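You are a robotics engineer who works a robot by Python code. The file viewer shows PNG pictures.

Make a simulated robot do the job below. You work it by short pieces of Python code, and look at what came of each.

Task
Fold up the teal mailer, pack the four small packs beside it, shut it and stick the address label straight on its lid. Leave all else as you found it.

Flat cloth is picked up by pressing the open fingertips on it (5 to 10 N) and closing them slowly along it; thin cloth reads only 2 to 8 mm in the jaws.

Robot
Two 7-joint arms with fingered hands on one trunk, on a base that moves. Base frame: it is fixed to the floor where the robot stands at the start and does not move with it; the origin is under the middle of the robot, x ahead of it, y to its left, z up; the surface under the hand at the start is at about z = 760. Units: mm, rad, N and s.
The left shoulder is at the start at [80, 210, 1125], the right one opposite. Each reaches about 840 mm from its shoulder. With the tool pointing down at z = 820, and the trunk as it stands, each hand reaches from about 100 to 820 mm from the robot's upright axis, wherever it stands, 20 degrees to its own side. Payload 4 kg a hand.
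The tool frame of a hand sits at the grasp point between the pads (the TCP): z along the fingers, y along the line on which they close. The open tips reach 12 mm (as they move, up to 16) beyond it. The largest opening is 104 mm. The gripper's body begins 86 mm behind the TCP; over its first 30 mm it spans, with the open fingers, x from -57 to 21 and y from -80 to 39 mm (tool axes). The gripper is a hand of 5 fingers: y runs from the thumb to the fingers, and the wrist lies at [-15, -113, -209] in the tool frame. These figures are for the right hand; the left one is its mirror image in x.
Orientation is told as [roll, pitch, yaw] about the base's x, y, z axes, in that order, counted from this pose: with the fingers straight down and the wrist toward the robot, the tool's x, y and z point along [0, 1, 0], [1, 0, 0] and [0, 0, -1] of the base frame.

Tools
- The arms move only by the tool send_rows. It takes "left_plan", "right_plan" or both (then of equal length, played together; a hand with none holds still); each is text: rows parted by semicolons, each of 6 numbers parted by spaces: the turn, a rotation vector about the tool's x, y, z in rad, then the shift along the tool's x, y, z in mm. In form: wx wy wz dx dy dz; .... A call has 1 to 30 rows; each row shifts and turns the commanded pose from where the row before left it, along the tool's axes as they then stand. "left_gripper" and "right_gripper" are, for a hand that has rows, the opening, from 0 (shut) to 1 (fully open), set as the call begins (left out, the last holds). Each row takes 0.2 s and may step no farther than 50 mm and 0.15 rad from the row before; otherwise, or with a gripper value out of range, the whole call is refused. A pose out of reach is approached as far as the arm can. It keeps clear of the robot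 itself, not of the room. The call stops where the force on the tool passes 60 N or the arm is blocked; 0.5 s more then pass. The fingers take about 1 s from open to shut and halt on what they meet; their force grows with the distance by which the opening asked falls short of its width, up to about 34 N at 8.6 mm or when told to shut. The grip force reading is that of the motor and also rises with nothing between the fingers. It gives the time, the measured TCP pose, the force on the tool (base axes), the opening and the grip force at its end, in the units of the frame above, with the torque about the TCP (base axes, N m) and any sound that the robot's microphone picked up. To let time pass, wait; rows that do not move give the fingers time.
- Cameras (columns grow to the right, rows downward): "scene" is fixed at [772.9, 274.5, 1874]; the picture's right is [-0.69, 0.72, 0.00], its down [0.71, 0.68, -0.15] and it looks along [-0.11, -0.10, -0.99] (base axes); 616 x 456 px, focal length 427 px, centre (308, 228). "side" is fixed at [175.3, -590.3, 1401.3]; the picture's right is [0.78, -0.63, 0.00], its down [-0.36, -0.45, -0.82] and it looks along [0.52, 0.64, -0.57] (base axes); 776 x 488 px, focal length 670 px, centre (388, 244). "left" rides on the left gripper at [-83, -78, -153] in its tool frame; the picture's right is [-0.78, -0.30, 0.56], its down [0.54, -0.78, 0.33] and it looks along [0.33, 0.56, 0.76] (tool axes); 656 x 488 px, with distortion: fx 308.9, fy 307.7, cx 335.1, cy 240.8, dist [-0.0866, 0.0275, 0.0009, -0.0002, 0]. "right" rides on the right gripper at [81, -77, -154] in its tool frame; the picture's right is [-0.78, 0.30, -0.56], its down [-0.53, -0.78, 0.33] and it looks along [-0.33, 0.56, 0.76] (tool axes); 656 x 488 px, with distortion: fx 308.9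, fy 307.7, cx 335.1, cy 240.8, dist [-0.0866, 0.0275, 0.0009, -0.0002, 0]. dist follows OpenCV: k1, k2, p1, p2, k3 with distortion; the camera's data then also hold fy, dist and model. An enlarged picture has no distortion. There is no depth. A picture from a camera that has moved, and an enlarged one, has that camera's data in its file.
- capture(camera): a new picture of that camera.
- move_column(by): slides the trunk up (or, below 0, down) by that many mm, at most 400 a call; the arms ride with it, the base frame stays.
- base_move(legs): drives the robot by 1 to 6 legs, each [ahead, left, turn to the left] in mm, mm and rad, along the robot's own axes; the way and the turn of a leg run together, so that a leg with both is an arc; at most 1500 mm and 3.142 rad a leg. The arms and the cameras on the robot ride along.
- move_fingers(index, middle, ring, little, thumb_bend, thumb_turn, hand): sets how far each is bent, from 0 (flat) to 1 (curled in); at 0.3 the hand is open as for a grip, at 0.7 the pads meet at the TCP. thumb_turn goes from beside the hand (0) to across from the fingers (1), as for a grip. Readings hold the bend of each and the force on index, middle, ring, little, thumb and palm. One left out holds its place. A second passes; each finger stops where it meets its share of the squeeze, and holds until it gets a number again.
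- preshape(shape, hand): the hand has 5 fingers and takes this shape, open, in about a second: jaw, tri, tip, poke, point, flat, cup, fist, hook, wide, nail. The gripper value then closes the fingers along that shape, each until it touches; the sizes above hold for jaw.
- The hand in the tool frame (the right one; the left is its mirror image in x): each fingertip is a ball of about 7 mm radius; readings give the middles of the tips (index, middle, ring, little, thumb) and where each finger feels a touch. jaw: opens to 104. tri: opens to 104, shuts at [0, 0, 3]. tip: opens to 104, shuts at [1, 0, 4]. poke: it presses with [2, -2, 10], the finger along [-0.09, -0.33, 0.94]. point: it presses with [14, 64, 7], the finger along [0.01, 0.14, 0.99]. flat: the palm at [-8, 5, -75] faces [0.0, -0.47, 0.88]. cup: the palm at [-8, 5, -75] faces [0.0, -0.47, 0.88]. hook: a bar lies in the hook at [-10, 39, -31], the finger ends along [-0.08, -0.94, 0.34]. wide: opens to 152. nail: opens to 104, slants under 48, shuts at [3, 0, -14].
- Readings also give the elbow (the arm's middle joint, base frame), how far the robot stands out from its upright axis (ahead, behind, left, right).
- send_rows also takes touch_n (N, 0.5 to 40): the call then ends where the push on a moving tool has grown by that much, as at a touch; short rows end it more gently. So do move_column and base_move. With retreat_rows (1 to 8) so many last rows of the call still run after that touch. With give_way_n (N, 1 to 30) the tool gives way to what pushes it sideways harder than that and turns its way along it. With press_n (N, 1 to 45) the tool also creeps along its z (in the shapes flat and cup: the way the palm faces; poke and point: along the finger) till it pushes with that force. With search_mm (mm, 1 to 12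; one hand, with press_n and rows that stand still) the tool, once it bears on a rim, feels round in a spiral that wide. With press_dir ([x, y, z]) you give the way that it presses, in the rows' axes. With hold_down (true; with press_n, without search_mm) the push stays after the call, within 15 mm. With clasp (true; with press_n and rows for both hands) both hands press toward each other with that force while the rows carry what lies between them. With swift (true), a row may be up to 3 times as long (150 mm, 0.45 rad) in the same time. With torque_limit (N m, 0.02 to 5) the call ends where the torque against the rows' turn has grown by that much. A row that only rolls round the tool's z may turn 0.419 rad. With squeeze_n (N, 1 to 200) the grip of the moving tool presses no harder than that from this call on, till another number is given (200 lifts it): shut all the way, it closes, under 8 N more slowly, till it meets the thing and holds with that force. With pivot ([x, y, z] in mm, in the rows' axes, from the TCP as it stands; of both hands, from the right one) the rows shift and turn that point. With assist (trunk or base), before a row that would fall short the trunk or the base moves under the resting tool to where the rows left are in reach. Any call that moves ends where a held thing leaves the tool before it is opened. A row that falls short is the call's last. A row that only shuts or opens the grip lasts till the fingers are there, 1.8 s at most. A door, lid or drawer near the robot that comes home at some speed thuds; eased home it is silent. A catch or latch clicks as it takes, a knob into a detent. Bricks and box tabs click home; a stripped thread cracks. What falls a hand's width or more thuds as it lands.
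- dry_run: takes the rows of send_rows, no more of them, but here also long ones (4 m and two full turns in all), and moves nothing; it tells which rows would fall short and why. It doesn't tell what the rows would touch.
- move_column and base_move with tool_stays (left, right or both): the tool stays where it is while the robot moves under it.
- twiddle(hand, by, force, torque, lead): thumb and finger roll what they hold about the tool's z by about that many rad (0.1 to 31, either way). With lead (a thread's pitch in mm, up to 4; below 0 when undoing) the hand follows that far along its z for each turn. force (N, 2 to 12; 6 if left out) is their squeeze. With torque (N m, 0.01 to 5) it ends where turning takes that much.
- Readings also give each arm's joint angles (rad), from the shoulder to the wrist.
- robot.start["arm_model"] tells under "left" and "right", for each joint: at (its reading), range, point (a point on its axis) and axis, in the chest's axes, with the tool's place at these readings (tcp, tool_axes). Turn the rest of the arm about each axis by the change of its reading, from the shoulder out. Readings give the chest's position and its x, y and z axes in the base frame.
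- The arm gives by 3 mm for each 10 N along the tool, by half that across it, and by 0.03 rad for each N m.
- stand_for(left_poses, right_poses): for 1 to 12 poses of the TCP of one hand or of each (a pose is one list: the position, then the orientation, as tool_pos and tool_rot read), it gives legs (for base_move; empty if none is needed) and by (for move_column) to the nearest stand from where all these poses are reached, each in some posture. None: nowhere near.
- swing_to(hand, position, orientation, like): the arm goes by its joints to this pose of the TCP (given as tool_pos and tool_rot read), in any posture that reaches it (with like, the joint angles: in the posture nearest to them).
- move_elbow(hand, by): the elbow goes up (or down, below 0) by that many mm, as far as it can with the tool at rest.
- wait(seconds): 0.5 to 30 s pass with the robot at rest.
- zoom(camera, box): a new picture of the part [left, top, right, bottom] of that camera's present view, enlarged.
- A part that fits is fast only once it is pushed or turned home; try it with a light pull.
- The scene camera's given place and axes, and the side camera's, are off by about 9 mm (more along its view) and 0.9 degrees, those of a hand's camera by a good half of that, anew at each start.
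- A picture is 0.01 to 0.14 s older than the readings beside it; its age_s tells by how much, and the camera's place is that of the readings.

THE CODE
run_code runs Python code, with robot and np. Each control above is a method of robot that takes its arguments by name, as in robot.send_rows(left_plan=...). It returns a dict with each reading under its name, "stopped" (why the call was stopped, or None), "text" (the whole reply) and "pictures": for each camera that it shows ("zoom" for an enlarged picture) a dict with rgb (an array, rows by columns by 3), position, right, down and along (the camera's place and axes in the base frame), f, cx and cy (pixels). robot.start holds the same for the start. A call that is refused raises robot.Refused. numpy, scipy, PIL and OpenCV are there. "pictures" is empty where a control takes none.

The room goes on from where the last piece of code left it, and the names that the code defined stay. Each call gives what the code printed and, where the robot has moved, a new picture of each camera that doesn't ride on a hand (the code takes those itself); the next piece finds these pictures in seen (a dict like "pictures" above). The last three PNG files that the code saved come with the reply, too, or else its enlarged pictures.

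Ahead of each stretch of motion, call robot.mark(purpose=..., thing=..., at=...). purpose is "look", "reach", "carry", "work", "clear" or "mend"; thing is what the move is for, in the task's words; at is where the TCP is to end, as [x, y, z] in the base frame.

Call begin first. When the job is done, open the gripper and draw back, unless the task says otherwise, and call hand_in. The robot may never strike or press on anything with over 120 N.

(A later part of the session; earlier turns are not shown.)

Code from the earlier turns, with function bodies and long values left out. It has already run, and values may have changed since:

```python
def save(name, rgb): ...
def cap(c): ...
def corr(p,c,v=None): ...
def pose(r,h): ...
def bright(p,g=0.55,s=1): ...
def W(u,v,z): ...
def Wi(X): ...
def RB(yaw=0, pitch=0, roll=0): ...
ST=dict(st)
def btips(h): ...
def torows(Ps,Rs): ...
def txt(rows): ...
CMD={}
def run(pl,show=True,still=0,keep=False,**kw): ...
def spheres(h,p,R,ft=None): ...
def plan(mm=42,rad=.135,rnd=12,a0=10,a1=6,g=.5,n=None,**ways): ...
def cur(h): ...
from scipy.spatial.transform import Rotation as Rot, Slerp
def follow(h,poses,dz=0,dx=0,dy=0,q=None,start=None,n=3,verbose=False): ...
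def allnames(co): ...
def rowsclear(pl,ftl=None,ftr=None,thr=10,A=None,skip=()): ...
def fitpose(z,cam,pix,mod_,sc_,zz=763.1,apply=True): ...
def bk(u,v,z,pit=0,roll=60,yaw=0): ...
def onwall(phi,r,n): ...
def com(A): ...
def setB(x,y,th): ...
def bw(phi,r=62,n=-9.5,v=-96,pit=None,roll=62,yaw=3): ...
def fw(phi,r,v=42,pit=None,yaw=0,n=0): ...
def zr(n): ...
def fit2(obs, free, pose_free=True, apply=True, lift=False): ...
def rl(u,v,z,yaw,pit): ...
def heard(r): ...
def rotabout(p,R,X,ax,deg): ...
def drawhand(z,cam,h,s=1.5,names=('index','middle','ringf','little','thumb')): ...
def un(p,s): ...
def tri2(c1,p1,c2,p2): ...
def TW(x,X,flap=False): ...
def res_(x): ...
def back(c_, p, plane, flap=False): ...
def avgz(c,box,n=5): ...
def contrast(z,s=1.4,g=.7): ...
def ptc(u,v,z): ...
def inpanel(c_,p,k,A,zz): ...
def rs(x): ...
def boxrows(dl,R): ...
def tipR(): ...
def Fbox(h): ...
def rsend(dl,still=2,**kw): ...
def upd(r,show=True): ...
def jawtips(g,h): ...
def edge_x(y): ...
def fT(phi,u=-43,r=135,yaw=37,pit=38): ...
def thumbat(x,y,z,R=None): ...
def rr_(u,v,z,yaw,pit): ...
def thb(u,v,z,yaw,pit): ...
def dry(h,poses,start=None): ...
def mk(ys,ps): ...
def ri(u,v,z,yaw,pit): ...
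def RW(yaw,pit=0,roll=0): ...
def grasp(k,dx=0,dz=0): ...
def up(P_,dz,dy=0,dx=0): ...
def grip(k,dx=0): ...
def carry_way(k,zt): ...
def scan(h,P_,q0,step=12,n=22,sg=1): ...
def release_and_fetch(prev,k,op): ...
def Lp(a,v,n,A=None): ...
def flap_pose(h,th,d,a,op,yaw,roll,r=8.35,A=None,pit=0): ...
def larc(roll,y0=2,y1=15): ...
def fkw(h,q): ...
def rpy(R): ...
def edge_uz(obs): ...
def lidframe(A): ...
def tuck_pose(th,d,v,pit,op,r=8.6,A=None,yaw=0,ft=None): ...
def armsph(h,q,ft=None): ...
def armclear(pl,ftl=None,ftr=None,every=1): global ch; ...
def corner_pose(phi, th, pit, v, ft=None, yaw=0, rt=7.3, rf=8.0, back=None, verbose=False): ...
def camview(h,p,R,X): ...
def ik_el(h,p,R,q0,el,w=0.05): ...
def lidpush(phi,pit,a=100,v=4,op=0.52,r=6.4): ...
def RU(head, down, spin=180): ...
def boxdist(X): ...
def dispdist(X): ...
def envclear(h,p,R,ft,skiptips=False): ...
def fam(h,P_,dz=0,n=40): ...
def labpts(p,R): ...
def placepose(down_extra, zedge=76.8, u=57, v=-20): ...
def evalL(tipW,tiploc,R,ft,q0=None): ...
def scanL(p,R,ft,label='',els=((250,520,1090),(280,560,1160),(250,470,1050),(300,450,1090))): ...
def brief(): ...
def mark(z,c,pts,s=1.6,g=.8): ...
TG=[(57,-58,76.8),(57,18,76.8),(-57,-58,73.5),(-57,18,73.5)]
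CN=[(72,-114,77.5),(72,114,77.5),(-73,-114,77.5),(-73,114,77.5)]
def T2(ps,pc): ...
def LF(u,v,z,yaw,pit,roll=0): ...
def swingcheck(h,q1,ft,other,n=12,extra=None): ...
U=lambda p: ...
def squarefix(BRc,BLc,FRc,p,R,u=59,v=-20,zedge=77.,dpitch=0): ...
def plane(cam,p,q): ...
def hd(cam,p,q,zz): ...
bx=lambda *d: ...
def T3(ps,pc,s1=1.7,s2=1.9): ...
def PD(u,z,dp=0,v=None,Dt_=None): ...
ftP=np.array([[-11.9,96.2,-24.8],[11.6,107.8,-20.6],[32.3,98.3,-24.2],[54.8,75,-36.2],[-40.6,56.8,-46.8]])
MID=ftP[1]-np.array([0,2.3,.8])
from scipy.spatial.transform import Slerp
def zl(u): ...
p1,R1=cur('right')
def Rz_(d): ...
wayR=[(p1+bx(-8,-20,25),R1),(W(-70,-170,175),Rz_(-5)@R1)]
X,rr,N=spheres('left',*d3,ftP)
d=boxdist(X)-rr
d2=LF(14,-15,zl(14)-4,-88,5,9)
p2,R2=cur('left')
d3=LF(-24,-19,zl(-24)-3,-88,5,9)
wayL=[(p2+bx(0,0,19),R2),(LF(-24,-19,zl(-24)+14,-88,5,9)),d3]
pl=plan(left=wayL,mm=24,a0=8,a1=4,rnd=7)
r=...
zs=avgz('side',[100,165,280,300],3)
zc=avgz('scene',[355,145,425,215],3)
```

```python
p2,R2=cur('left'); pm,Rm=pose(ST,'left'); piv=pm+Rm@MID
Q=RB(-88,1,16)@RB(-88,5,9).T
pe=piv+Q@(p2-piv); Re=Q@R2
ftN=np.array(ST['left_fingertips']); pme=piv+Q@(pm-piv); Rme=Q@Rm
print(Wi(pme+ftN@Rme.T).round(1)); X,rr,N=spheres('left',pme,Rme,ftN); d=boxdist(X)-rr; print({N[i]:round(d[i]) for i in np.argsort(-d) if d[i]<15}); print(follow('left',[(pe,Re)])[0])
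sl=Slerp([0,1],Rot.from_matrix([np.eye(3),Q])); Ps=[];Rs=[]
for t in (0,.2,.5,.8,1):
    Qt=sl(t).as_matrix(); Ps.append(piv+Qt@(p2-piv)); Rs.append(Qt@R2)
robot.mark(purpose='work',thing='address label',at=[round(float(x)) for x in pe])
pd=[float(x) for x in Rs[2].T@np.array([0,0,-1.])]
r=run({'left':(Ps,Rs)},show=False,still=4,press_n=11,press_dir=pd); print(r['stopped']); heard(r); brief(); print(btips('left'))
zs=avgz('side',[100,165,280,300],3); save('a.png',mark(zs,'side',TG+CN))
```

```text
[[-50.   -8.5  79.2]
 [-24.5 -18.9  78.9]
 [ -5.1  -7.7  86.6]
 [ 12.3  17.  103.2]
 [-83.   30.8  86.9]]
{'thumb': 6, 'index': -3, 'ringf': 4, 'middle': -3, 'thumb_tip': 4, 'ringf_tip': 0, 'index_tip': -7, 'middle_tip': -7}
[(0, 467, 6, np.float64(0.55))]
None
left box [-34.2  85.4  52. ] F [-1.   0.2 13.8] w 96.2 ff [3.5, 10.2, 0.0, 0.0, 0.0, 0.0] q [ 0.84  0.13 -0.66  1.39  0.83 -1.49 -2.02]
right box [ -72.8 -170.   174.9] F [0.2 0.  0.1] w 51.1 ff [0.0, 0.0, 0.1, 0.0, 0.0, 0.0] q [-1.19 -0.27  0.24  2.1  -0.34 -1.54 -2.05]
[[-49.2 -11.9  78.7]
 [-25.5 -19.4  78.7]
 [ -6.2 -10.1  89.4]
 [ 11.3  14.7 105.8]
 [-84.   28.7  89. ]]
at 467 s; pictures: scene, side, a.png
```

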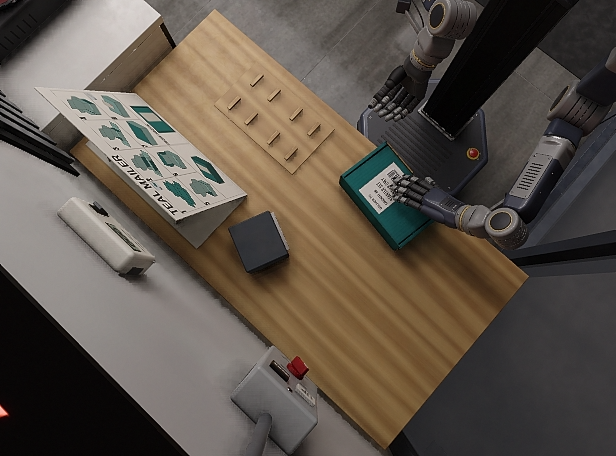

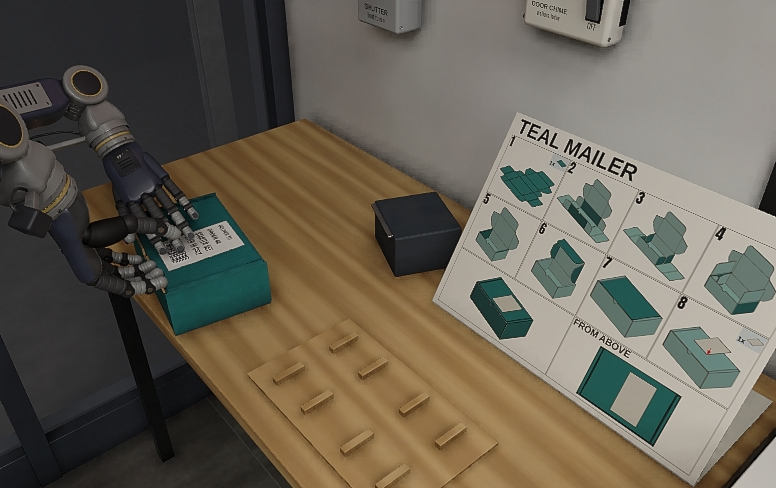

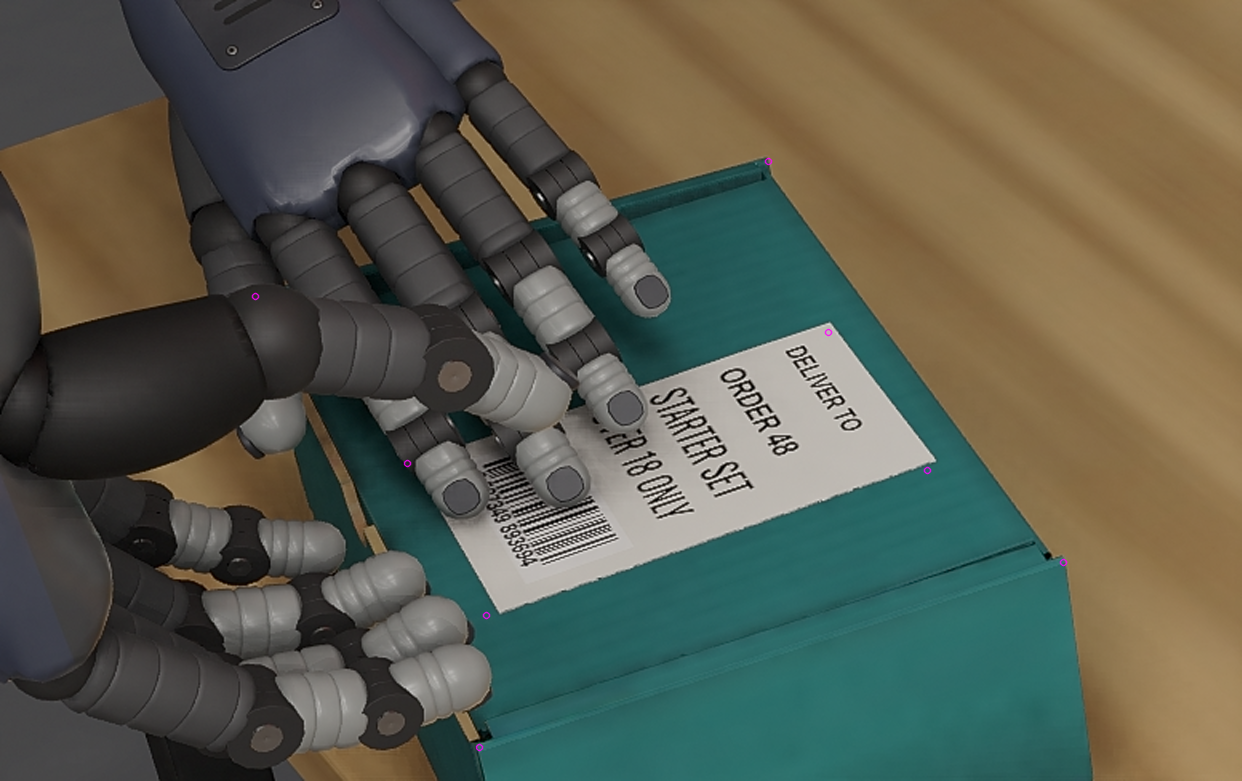

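```python
p2,R2=cur('left'); p1,R1=cur('right')
wayL=[(p2+bx(0,4,35),R2),LF(5,110,185,-72,10,6)]
wayR=[(W(-50,-255,215),Rz_(-8)@R1)]
print(follow('left',wayL,verbose=True)[0]); print(follow('right',wayR,verbose=True)[0])
pl=plan(left=wayL,right=wayR,mm=32,a0=8,a1=6,rnd=15)
print(len(pl['left'][0])-1); armclear(pl,ftN,jawtips(1,'right'),every=3)
print([envclear('left',p,R,ftN)['box'][0] for p,R in zip(*pl['left'])])
print(robot.dry_run(**{h+'_plan':txt(torows(*pl[h])) for h in pl})['text'])
```

```text
(0, 461, 6, np.float64(0.46)) [ 0.85  0.15 -0.69  1.49  0.8  -1.55 -1.92] [ 118.  412. 1016.] [ 413.  458. 1047.]
(0, 595, 6, np.float64(0.23)) [ 1.    0.42 -0.58  1.36  1.07 -1.78 -1.7 ] [ 157.  477. 1035.] [ 426.  595. 1099.]
[(0, 461, 6, np.float64(0.46)), (0, 595, 6, np.float64(0.23))]
(0, 85, 4, np.float64(0.29)) [-1.01 -0.36  0.38  2.28 -0.22 -1.6  -2.2 ] [  36. -139. 1040.] [ 241.   40. 1167.]
[(0, 85, 4, np.float64(0.29))]
8
0:127 index_tip-little_tip | 3:174 index_tip-little_tip | 6:277 index_tip-little
[-13, -2, 22, 44, 64, 83, 94, 102, 106]
every row is in reach
left fingertips at the last pose, as now bent (base frame): [[459.0, 361.0, 950.0], [484.0, 355.0, 947.0], [503.0, 368.0, 953.0], [520.0, 396.0, 963.0], [421.0, 397.0, 961.0]]
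right fingertips at the last pose, as now bent (base frame): [[368.0, -1.0, 944.0], [373.0, 15.0, 945.0], [374.0, 32.0, 948.0], [367.0, 50.0, 951.0], [395.0, -7.0, 1005.0]]
at 467 s; pictures: scene, side
```

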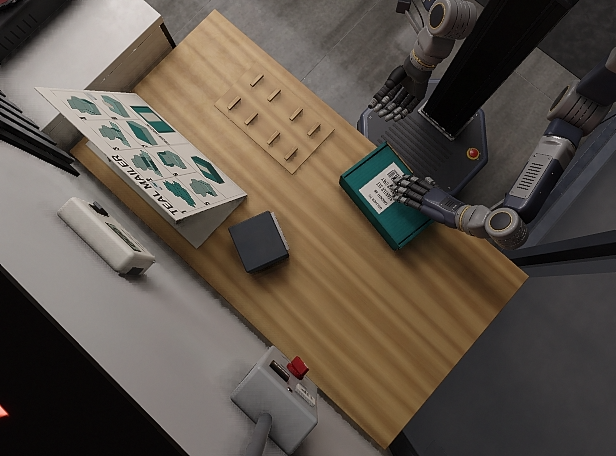

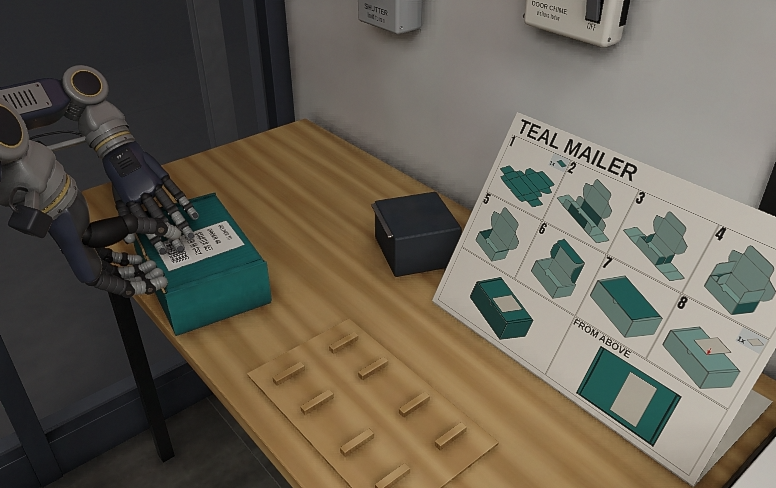

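```python
wayR=[(W(-100,-190,205),R1)]
print(follow('right',wayR,verbose=True)[0])
pl=plan(left=wayL,right=wayR,mm=32,a0=8,a1=6,rnd=15)
t=robot.dry_run(**{h+'_plan':txt(torows(*pl[h])) for h in pl})['text']; print(t)
if t.startswith('every row'):
    robot.mark(purpose='clear',thing='teal mailer',at=[round(float(x)) for x in wayL[-1][0]])
    r=run(pl,show=False,right_gripper=1.0); print(r['stopped']); heard(r); brief()
zs=avgz('side',[110,175,290,340],5); zc=avgz('scene',[330,135,455,260],5); l_=cap('left')
save('a.png',bright(zs,.75,1.7)); save('b.png',bright(zc,.8,1.9)); save('c.png',bright(l_,.65,1.8))
```

```text
(0, 102, 4, np.float64(0.32)) [-1.14 -0.34  0.13  2.25 -0.37 -1.63 -2.03] [  55. -145. 1038.] [ 197.   92. 1157.]
[(0, 102, 4, np.float64(0.32))]
every row is in reach
left fingertips at the last pose, as now bent (base frame): [[459.0, 361.0, 950.0], [484.0, 355.0, 947.0], [503.0, 368.0, 953.0], [520.0, 396.0, 963.0], [421.0, 397.0, 961.0]]
right fingertips at the last pose, as now bent (base frame): [[328.0, 69.0, 933.0], [330.0, 86.0, 934.0], [329.0, 103.0, 937.0], [319.0, 120.0, 941.0], [355.0, 67.0, 995.0]]
None
left box [-35.2 204.7 149.8] F [ 0.3 -0.1 -0.4] w 0.2 ff [0.0, 0.0, 0.0, 0.1, 0.0, 0.0] q [ 0.93  0.4  -0.46  1.37  1.02 -1.82 -1.71]
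right box [ -99.2 -190.   203.8] F [ 0.   0.5 -0.2] w 94.7 ff [0.1, 0.0, 0.0, 0.1, 0.0, 0.0] q [-1.21 -0.35  0.18  2.26 -0.36 -1.65 -2.01]
at 470 s; pictures: scene, side, a.png, b.png, c.png
```

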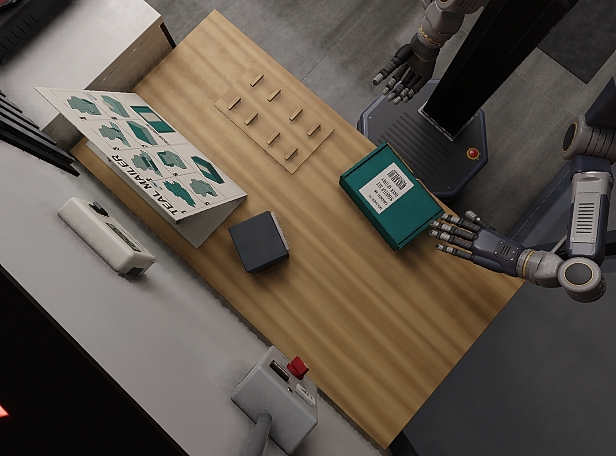

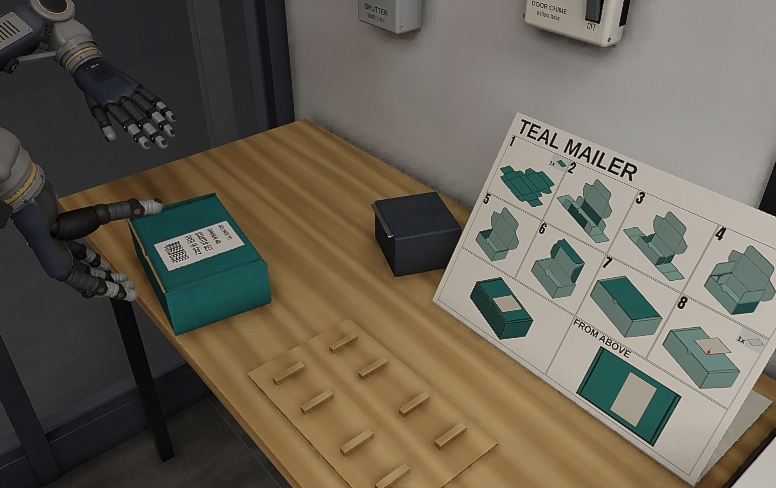

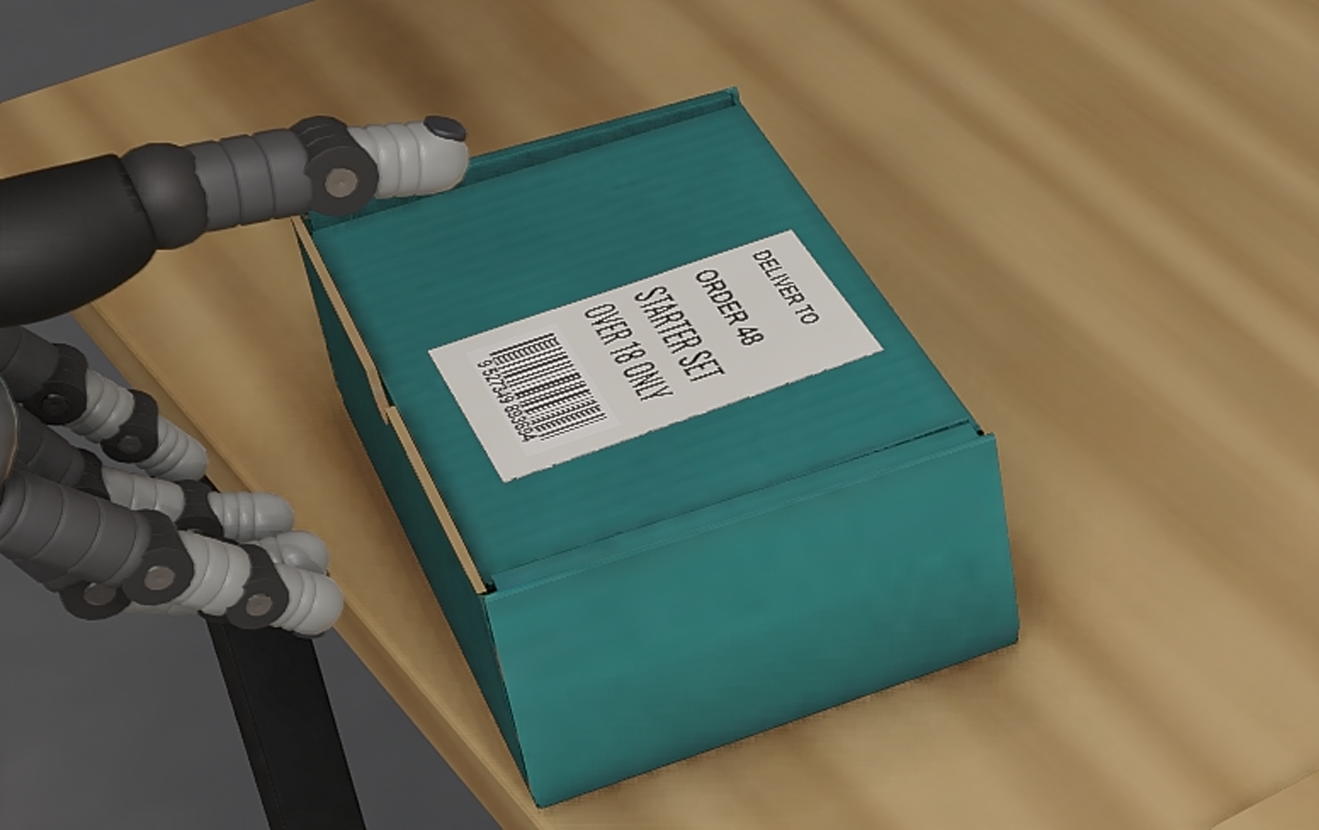

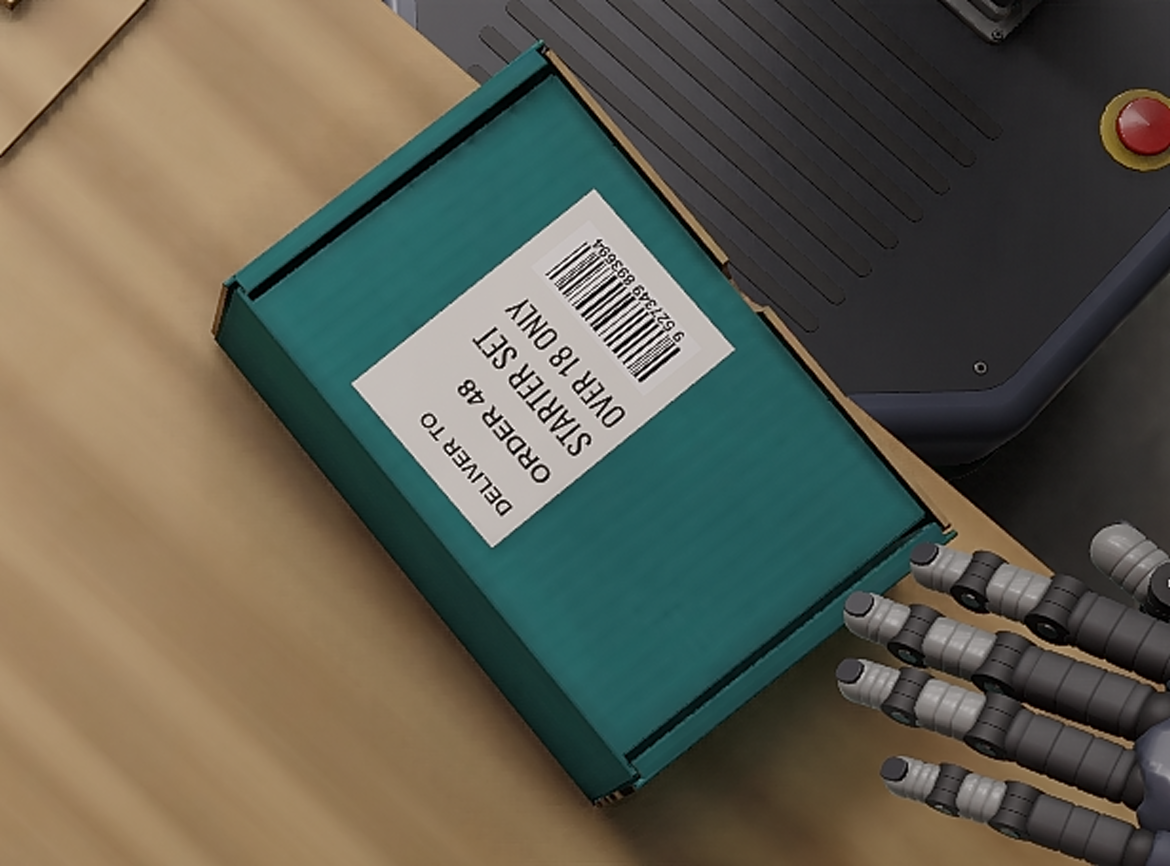

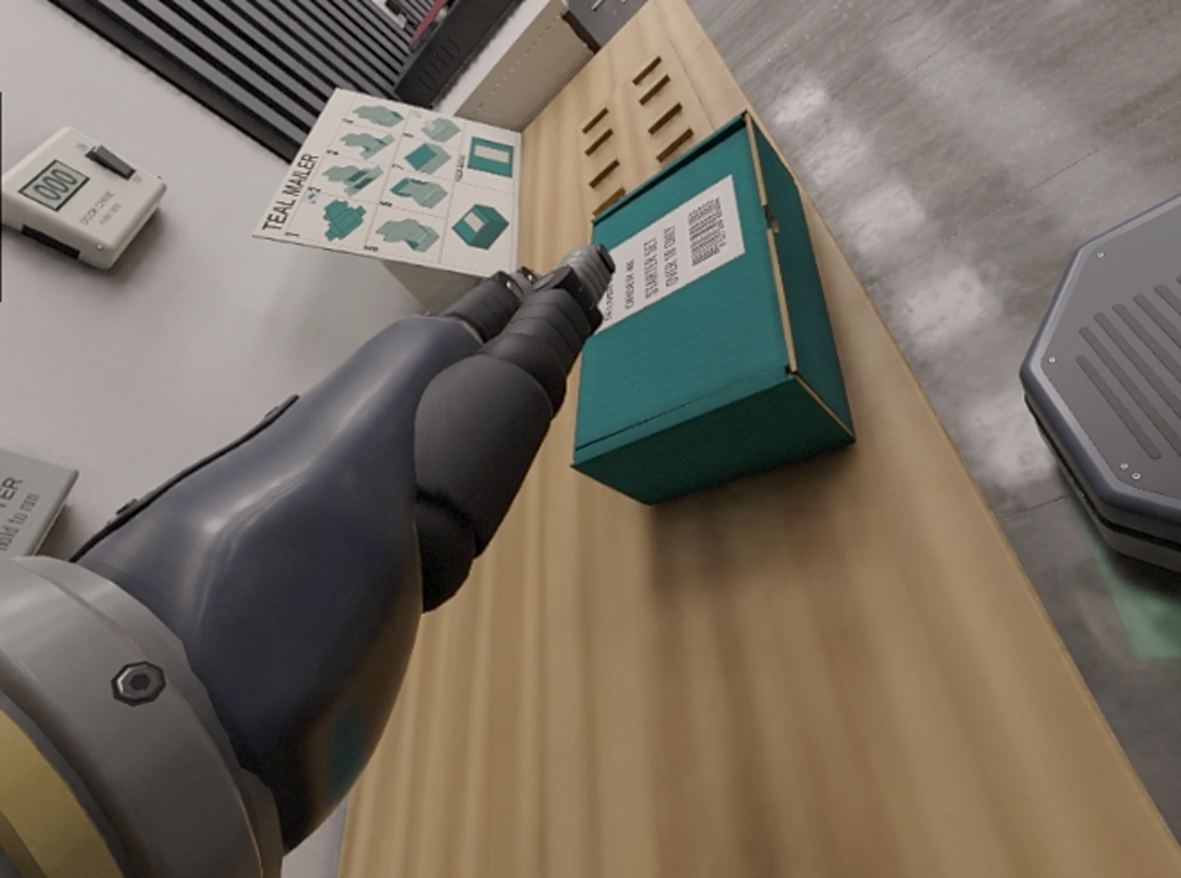

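```python
a_=corr(zs,'side'); c_=corr(zc,'scene'); P={}
for k,ps,pc in (('BR',(885,349),(351,385)),('BL',(792,229),(493,549)),('FR',(504,483),(594,189)),('FL',(428,350),(735,351)),('oBR',(997,434),(233,276)),('oFR',(486,597),(542,40)),('oBL',(736,87),(642,785))):
    X,res=T3(ps,pc); P[k]=Wi(X); print(k,P[k].round(1),np.round(res,1).tolist())
for a,b in (('FR','BR'),('FL','BL'),('oFR','oBR'),('BR','BL'),('FR','FL'),('oBR','oBL')):
    d=P[b]-P[a]; print(a,b,np.linalg.norm(d).round(1),np.degrees(np.arctan2(d[1],d[0])).round(1))
print('centre',np.mean([P[k] for k in ('BR','BL','FR','FL')],0).round(1))
s0=robot.start['pictures']['scene']['rgb']; d0=robot.start['pictures']['side']['rgb']
s1=cap('scene')['rgb']; d1=cap('side')['rgb']
save('a.png',np.hstack([s0,s1])); save('b.png',np.vstack([d0,d1]))
z=avgz('side',[150,212,255,278],6); save('c.png',bright(z,.75,1.6))
```

```text
BR [ 60.5 -56.6  78.3] [[-0.3, -0.0], [-0.2, 0.1]]
BL [58.4 19.8 78.9] [[-0.4, -0.0], [-0.3, 0.1]]
FR [-54.1 -59.5  73.9] [[-0.2, -0.0], [-0.1, 0.0]]
FL [-55.6  17.2  74.2] [[0.1, 0.0], [0.1, -0.0]]
oBR [  70.8 -113.9   79.5] [[-4.6, -0.2], [-3.2, 0.9]]
oFR [ -73.1 -113.2   77.8] [[-0.6, -0.1], [-0.4, 0.1]]
oBL [ 71.1 115.4  78.3] [[-2.0, -0.2], [-1.6, 0.5]]
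FR BR 114.7 1.4
FL BL 114.1 1.3
oFR oBR 143.8 -0.3
BR BL 76.5 91.5
FR FL 76.7 91.1
oBR oBL 229.3 89.9
centre [  2.3 -19.8  76.3]
at 473 s; pictures: a.png, b.png, c.png
```

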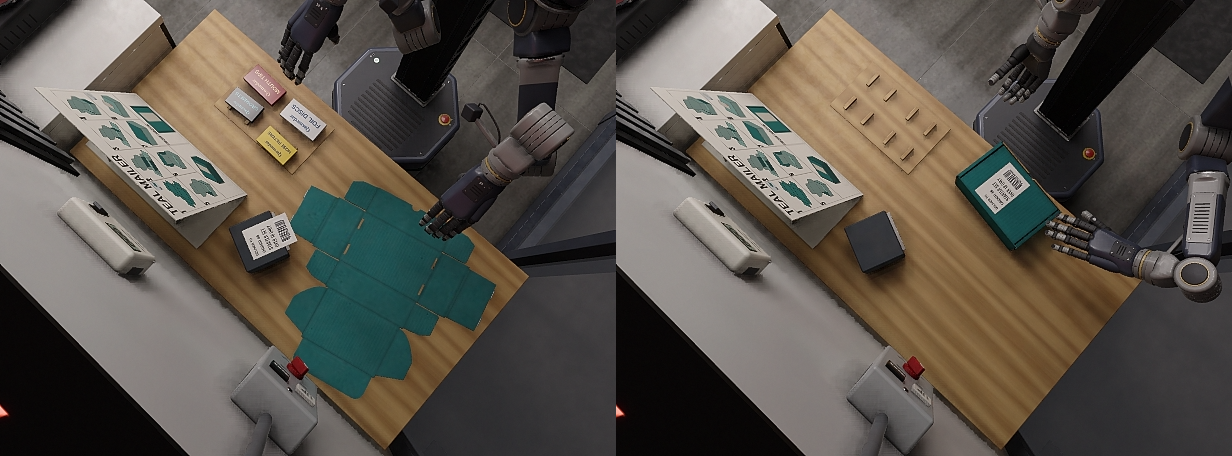

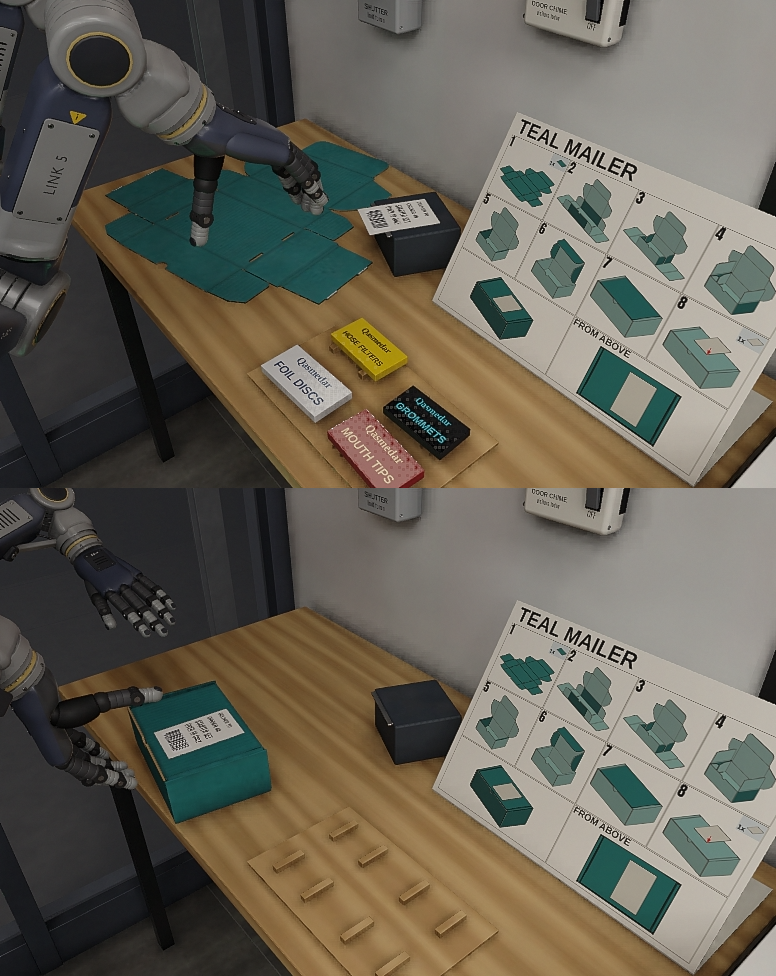

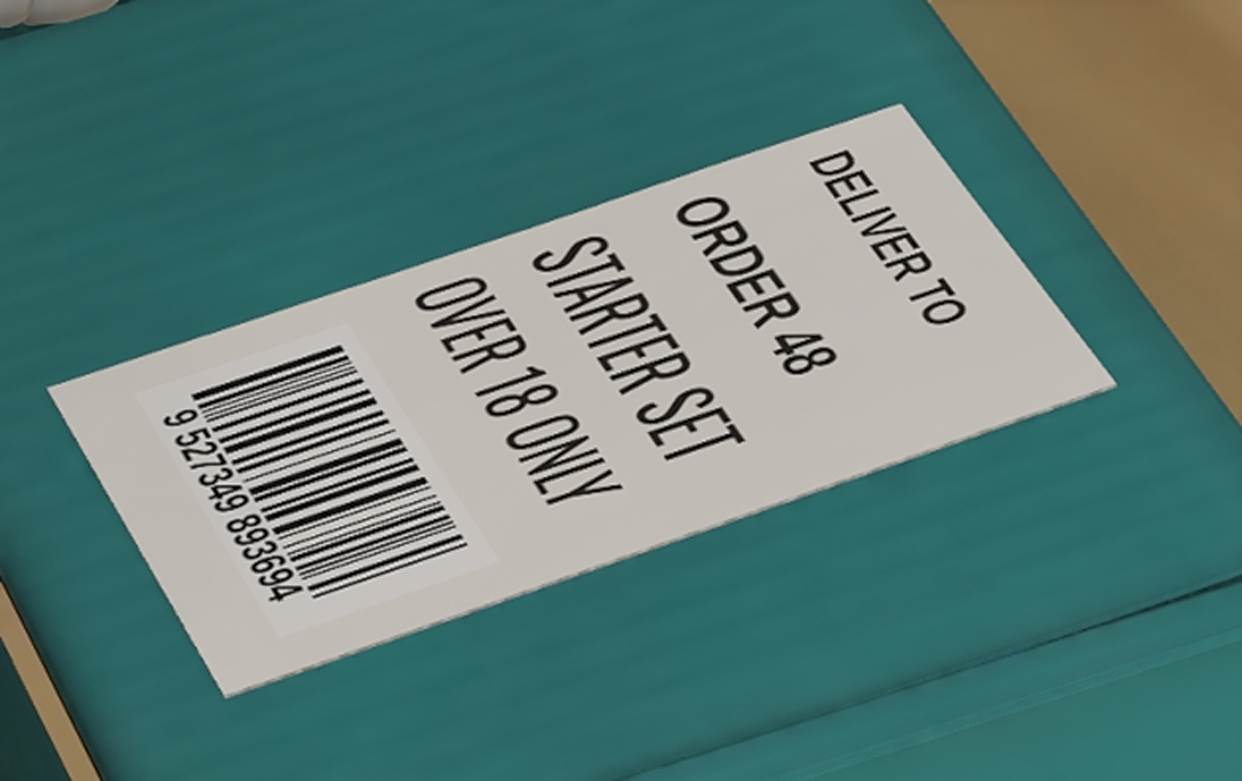

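Request:
hand_in()

```text
Handed in.
```

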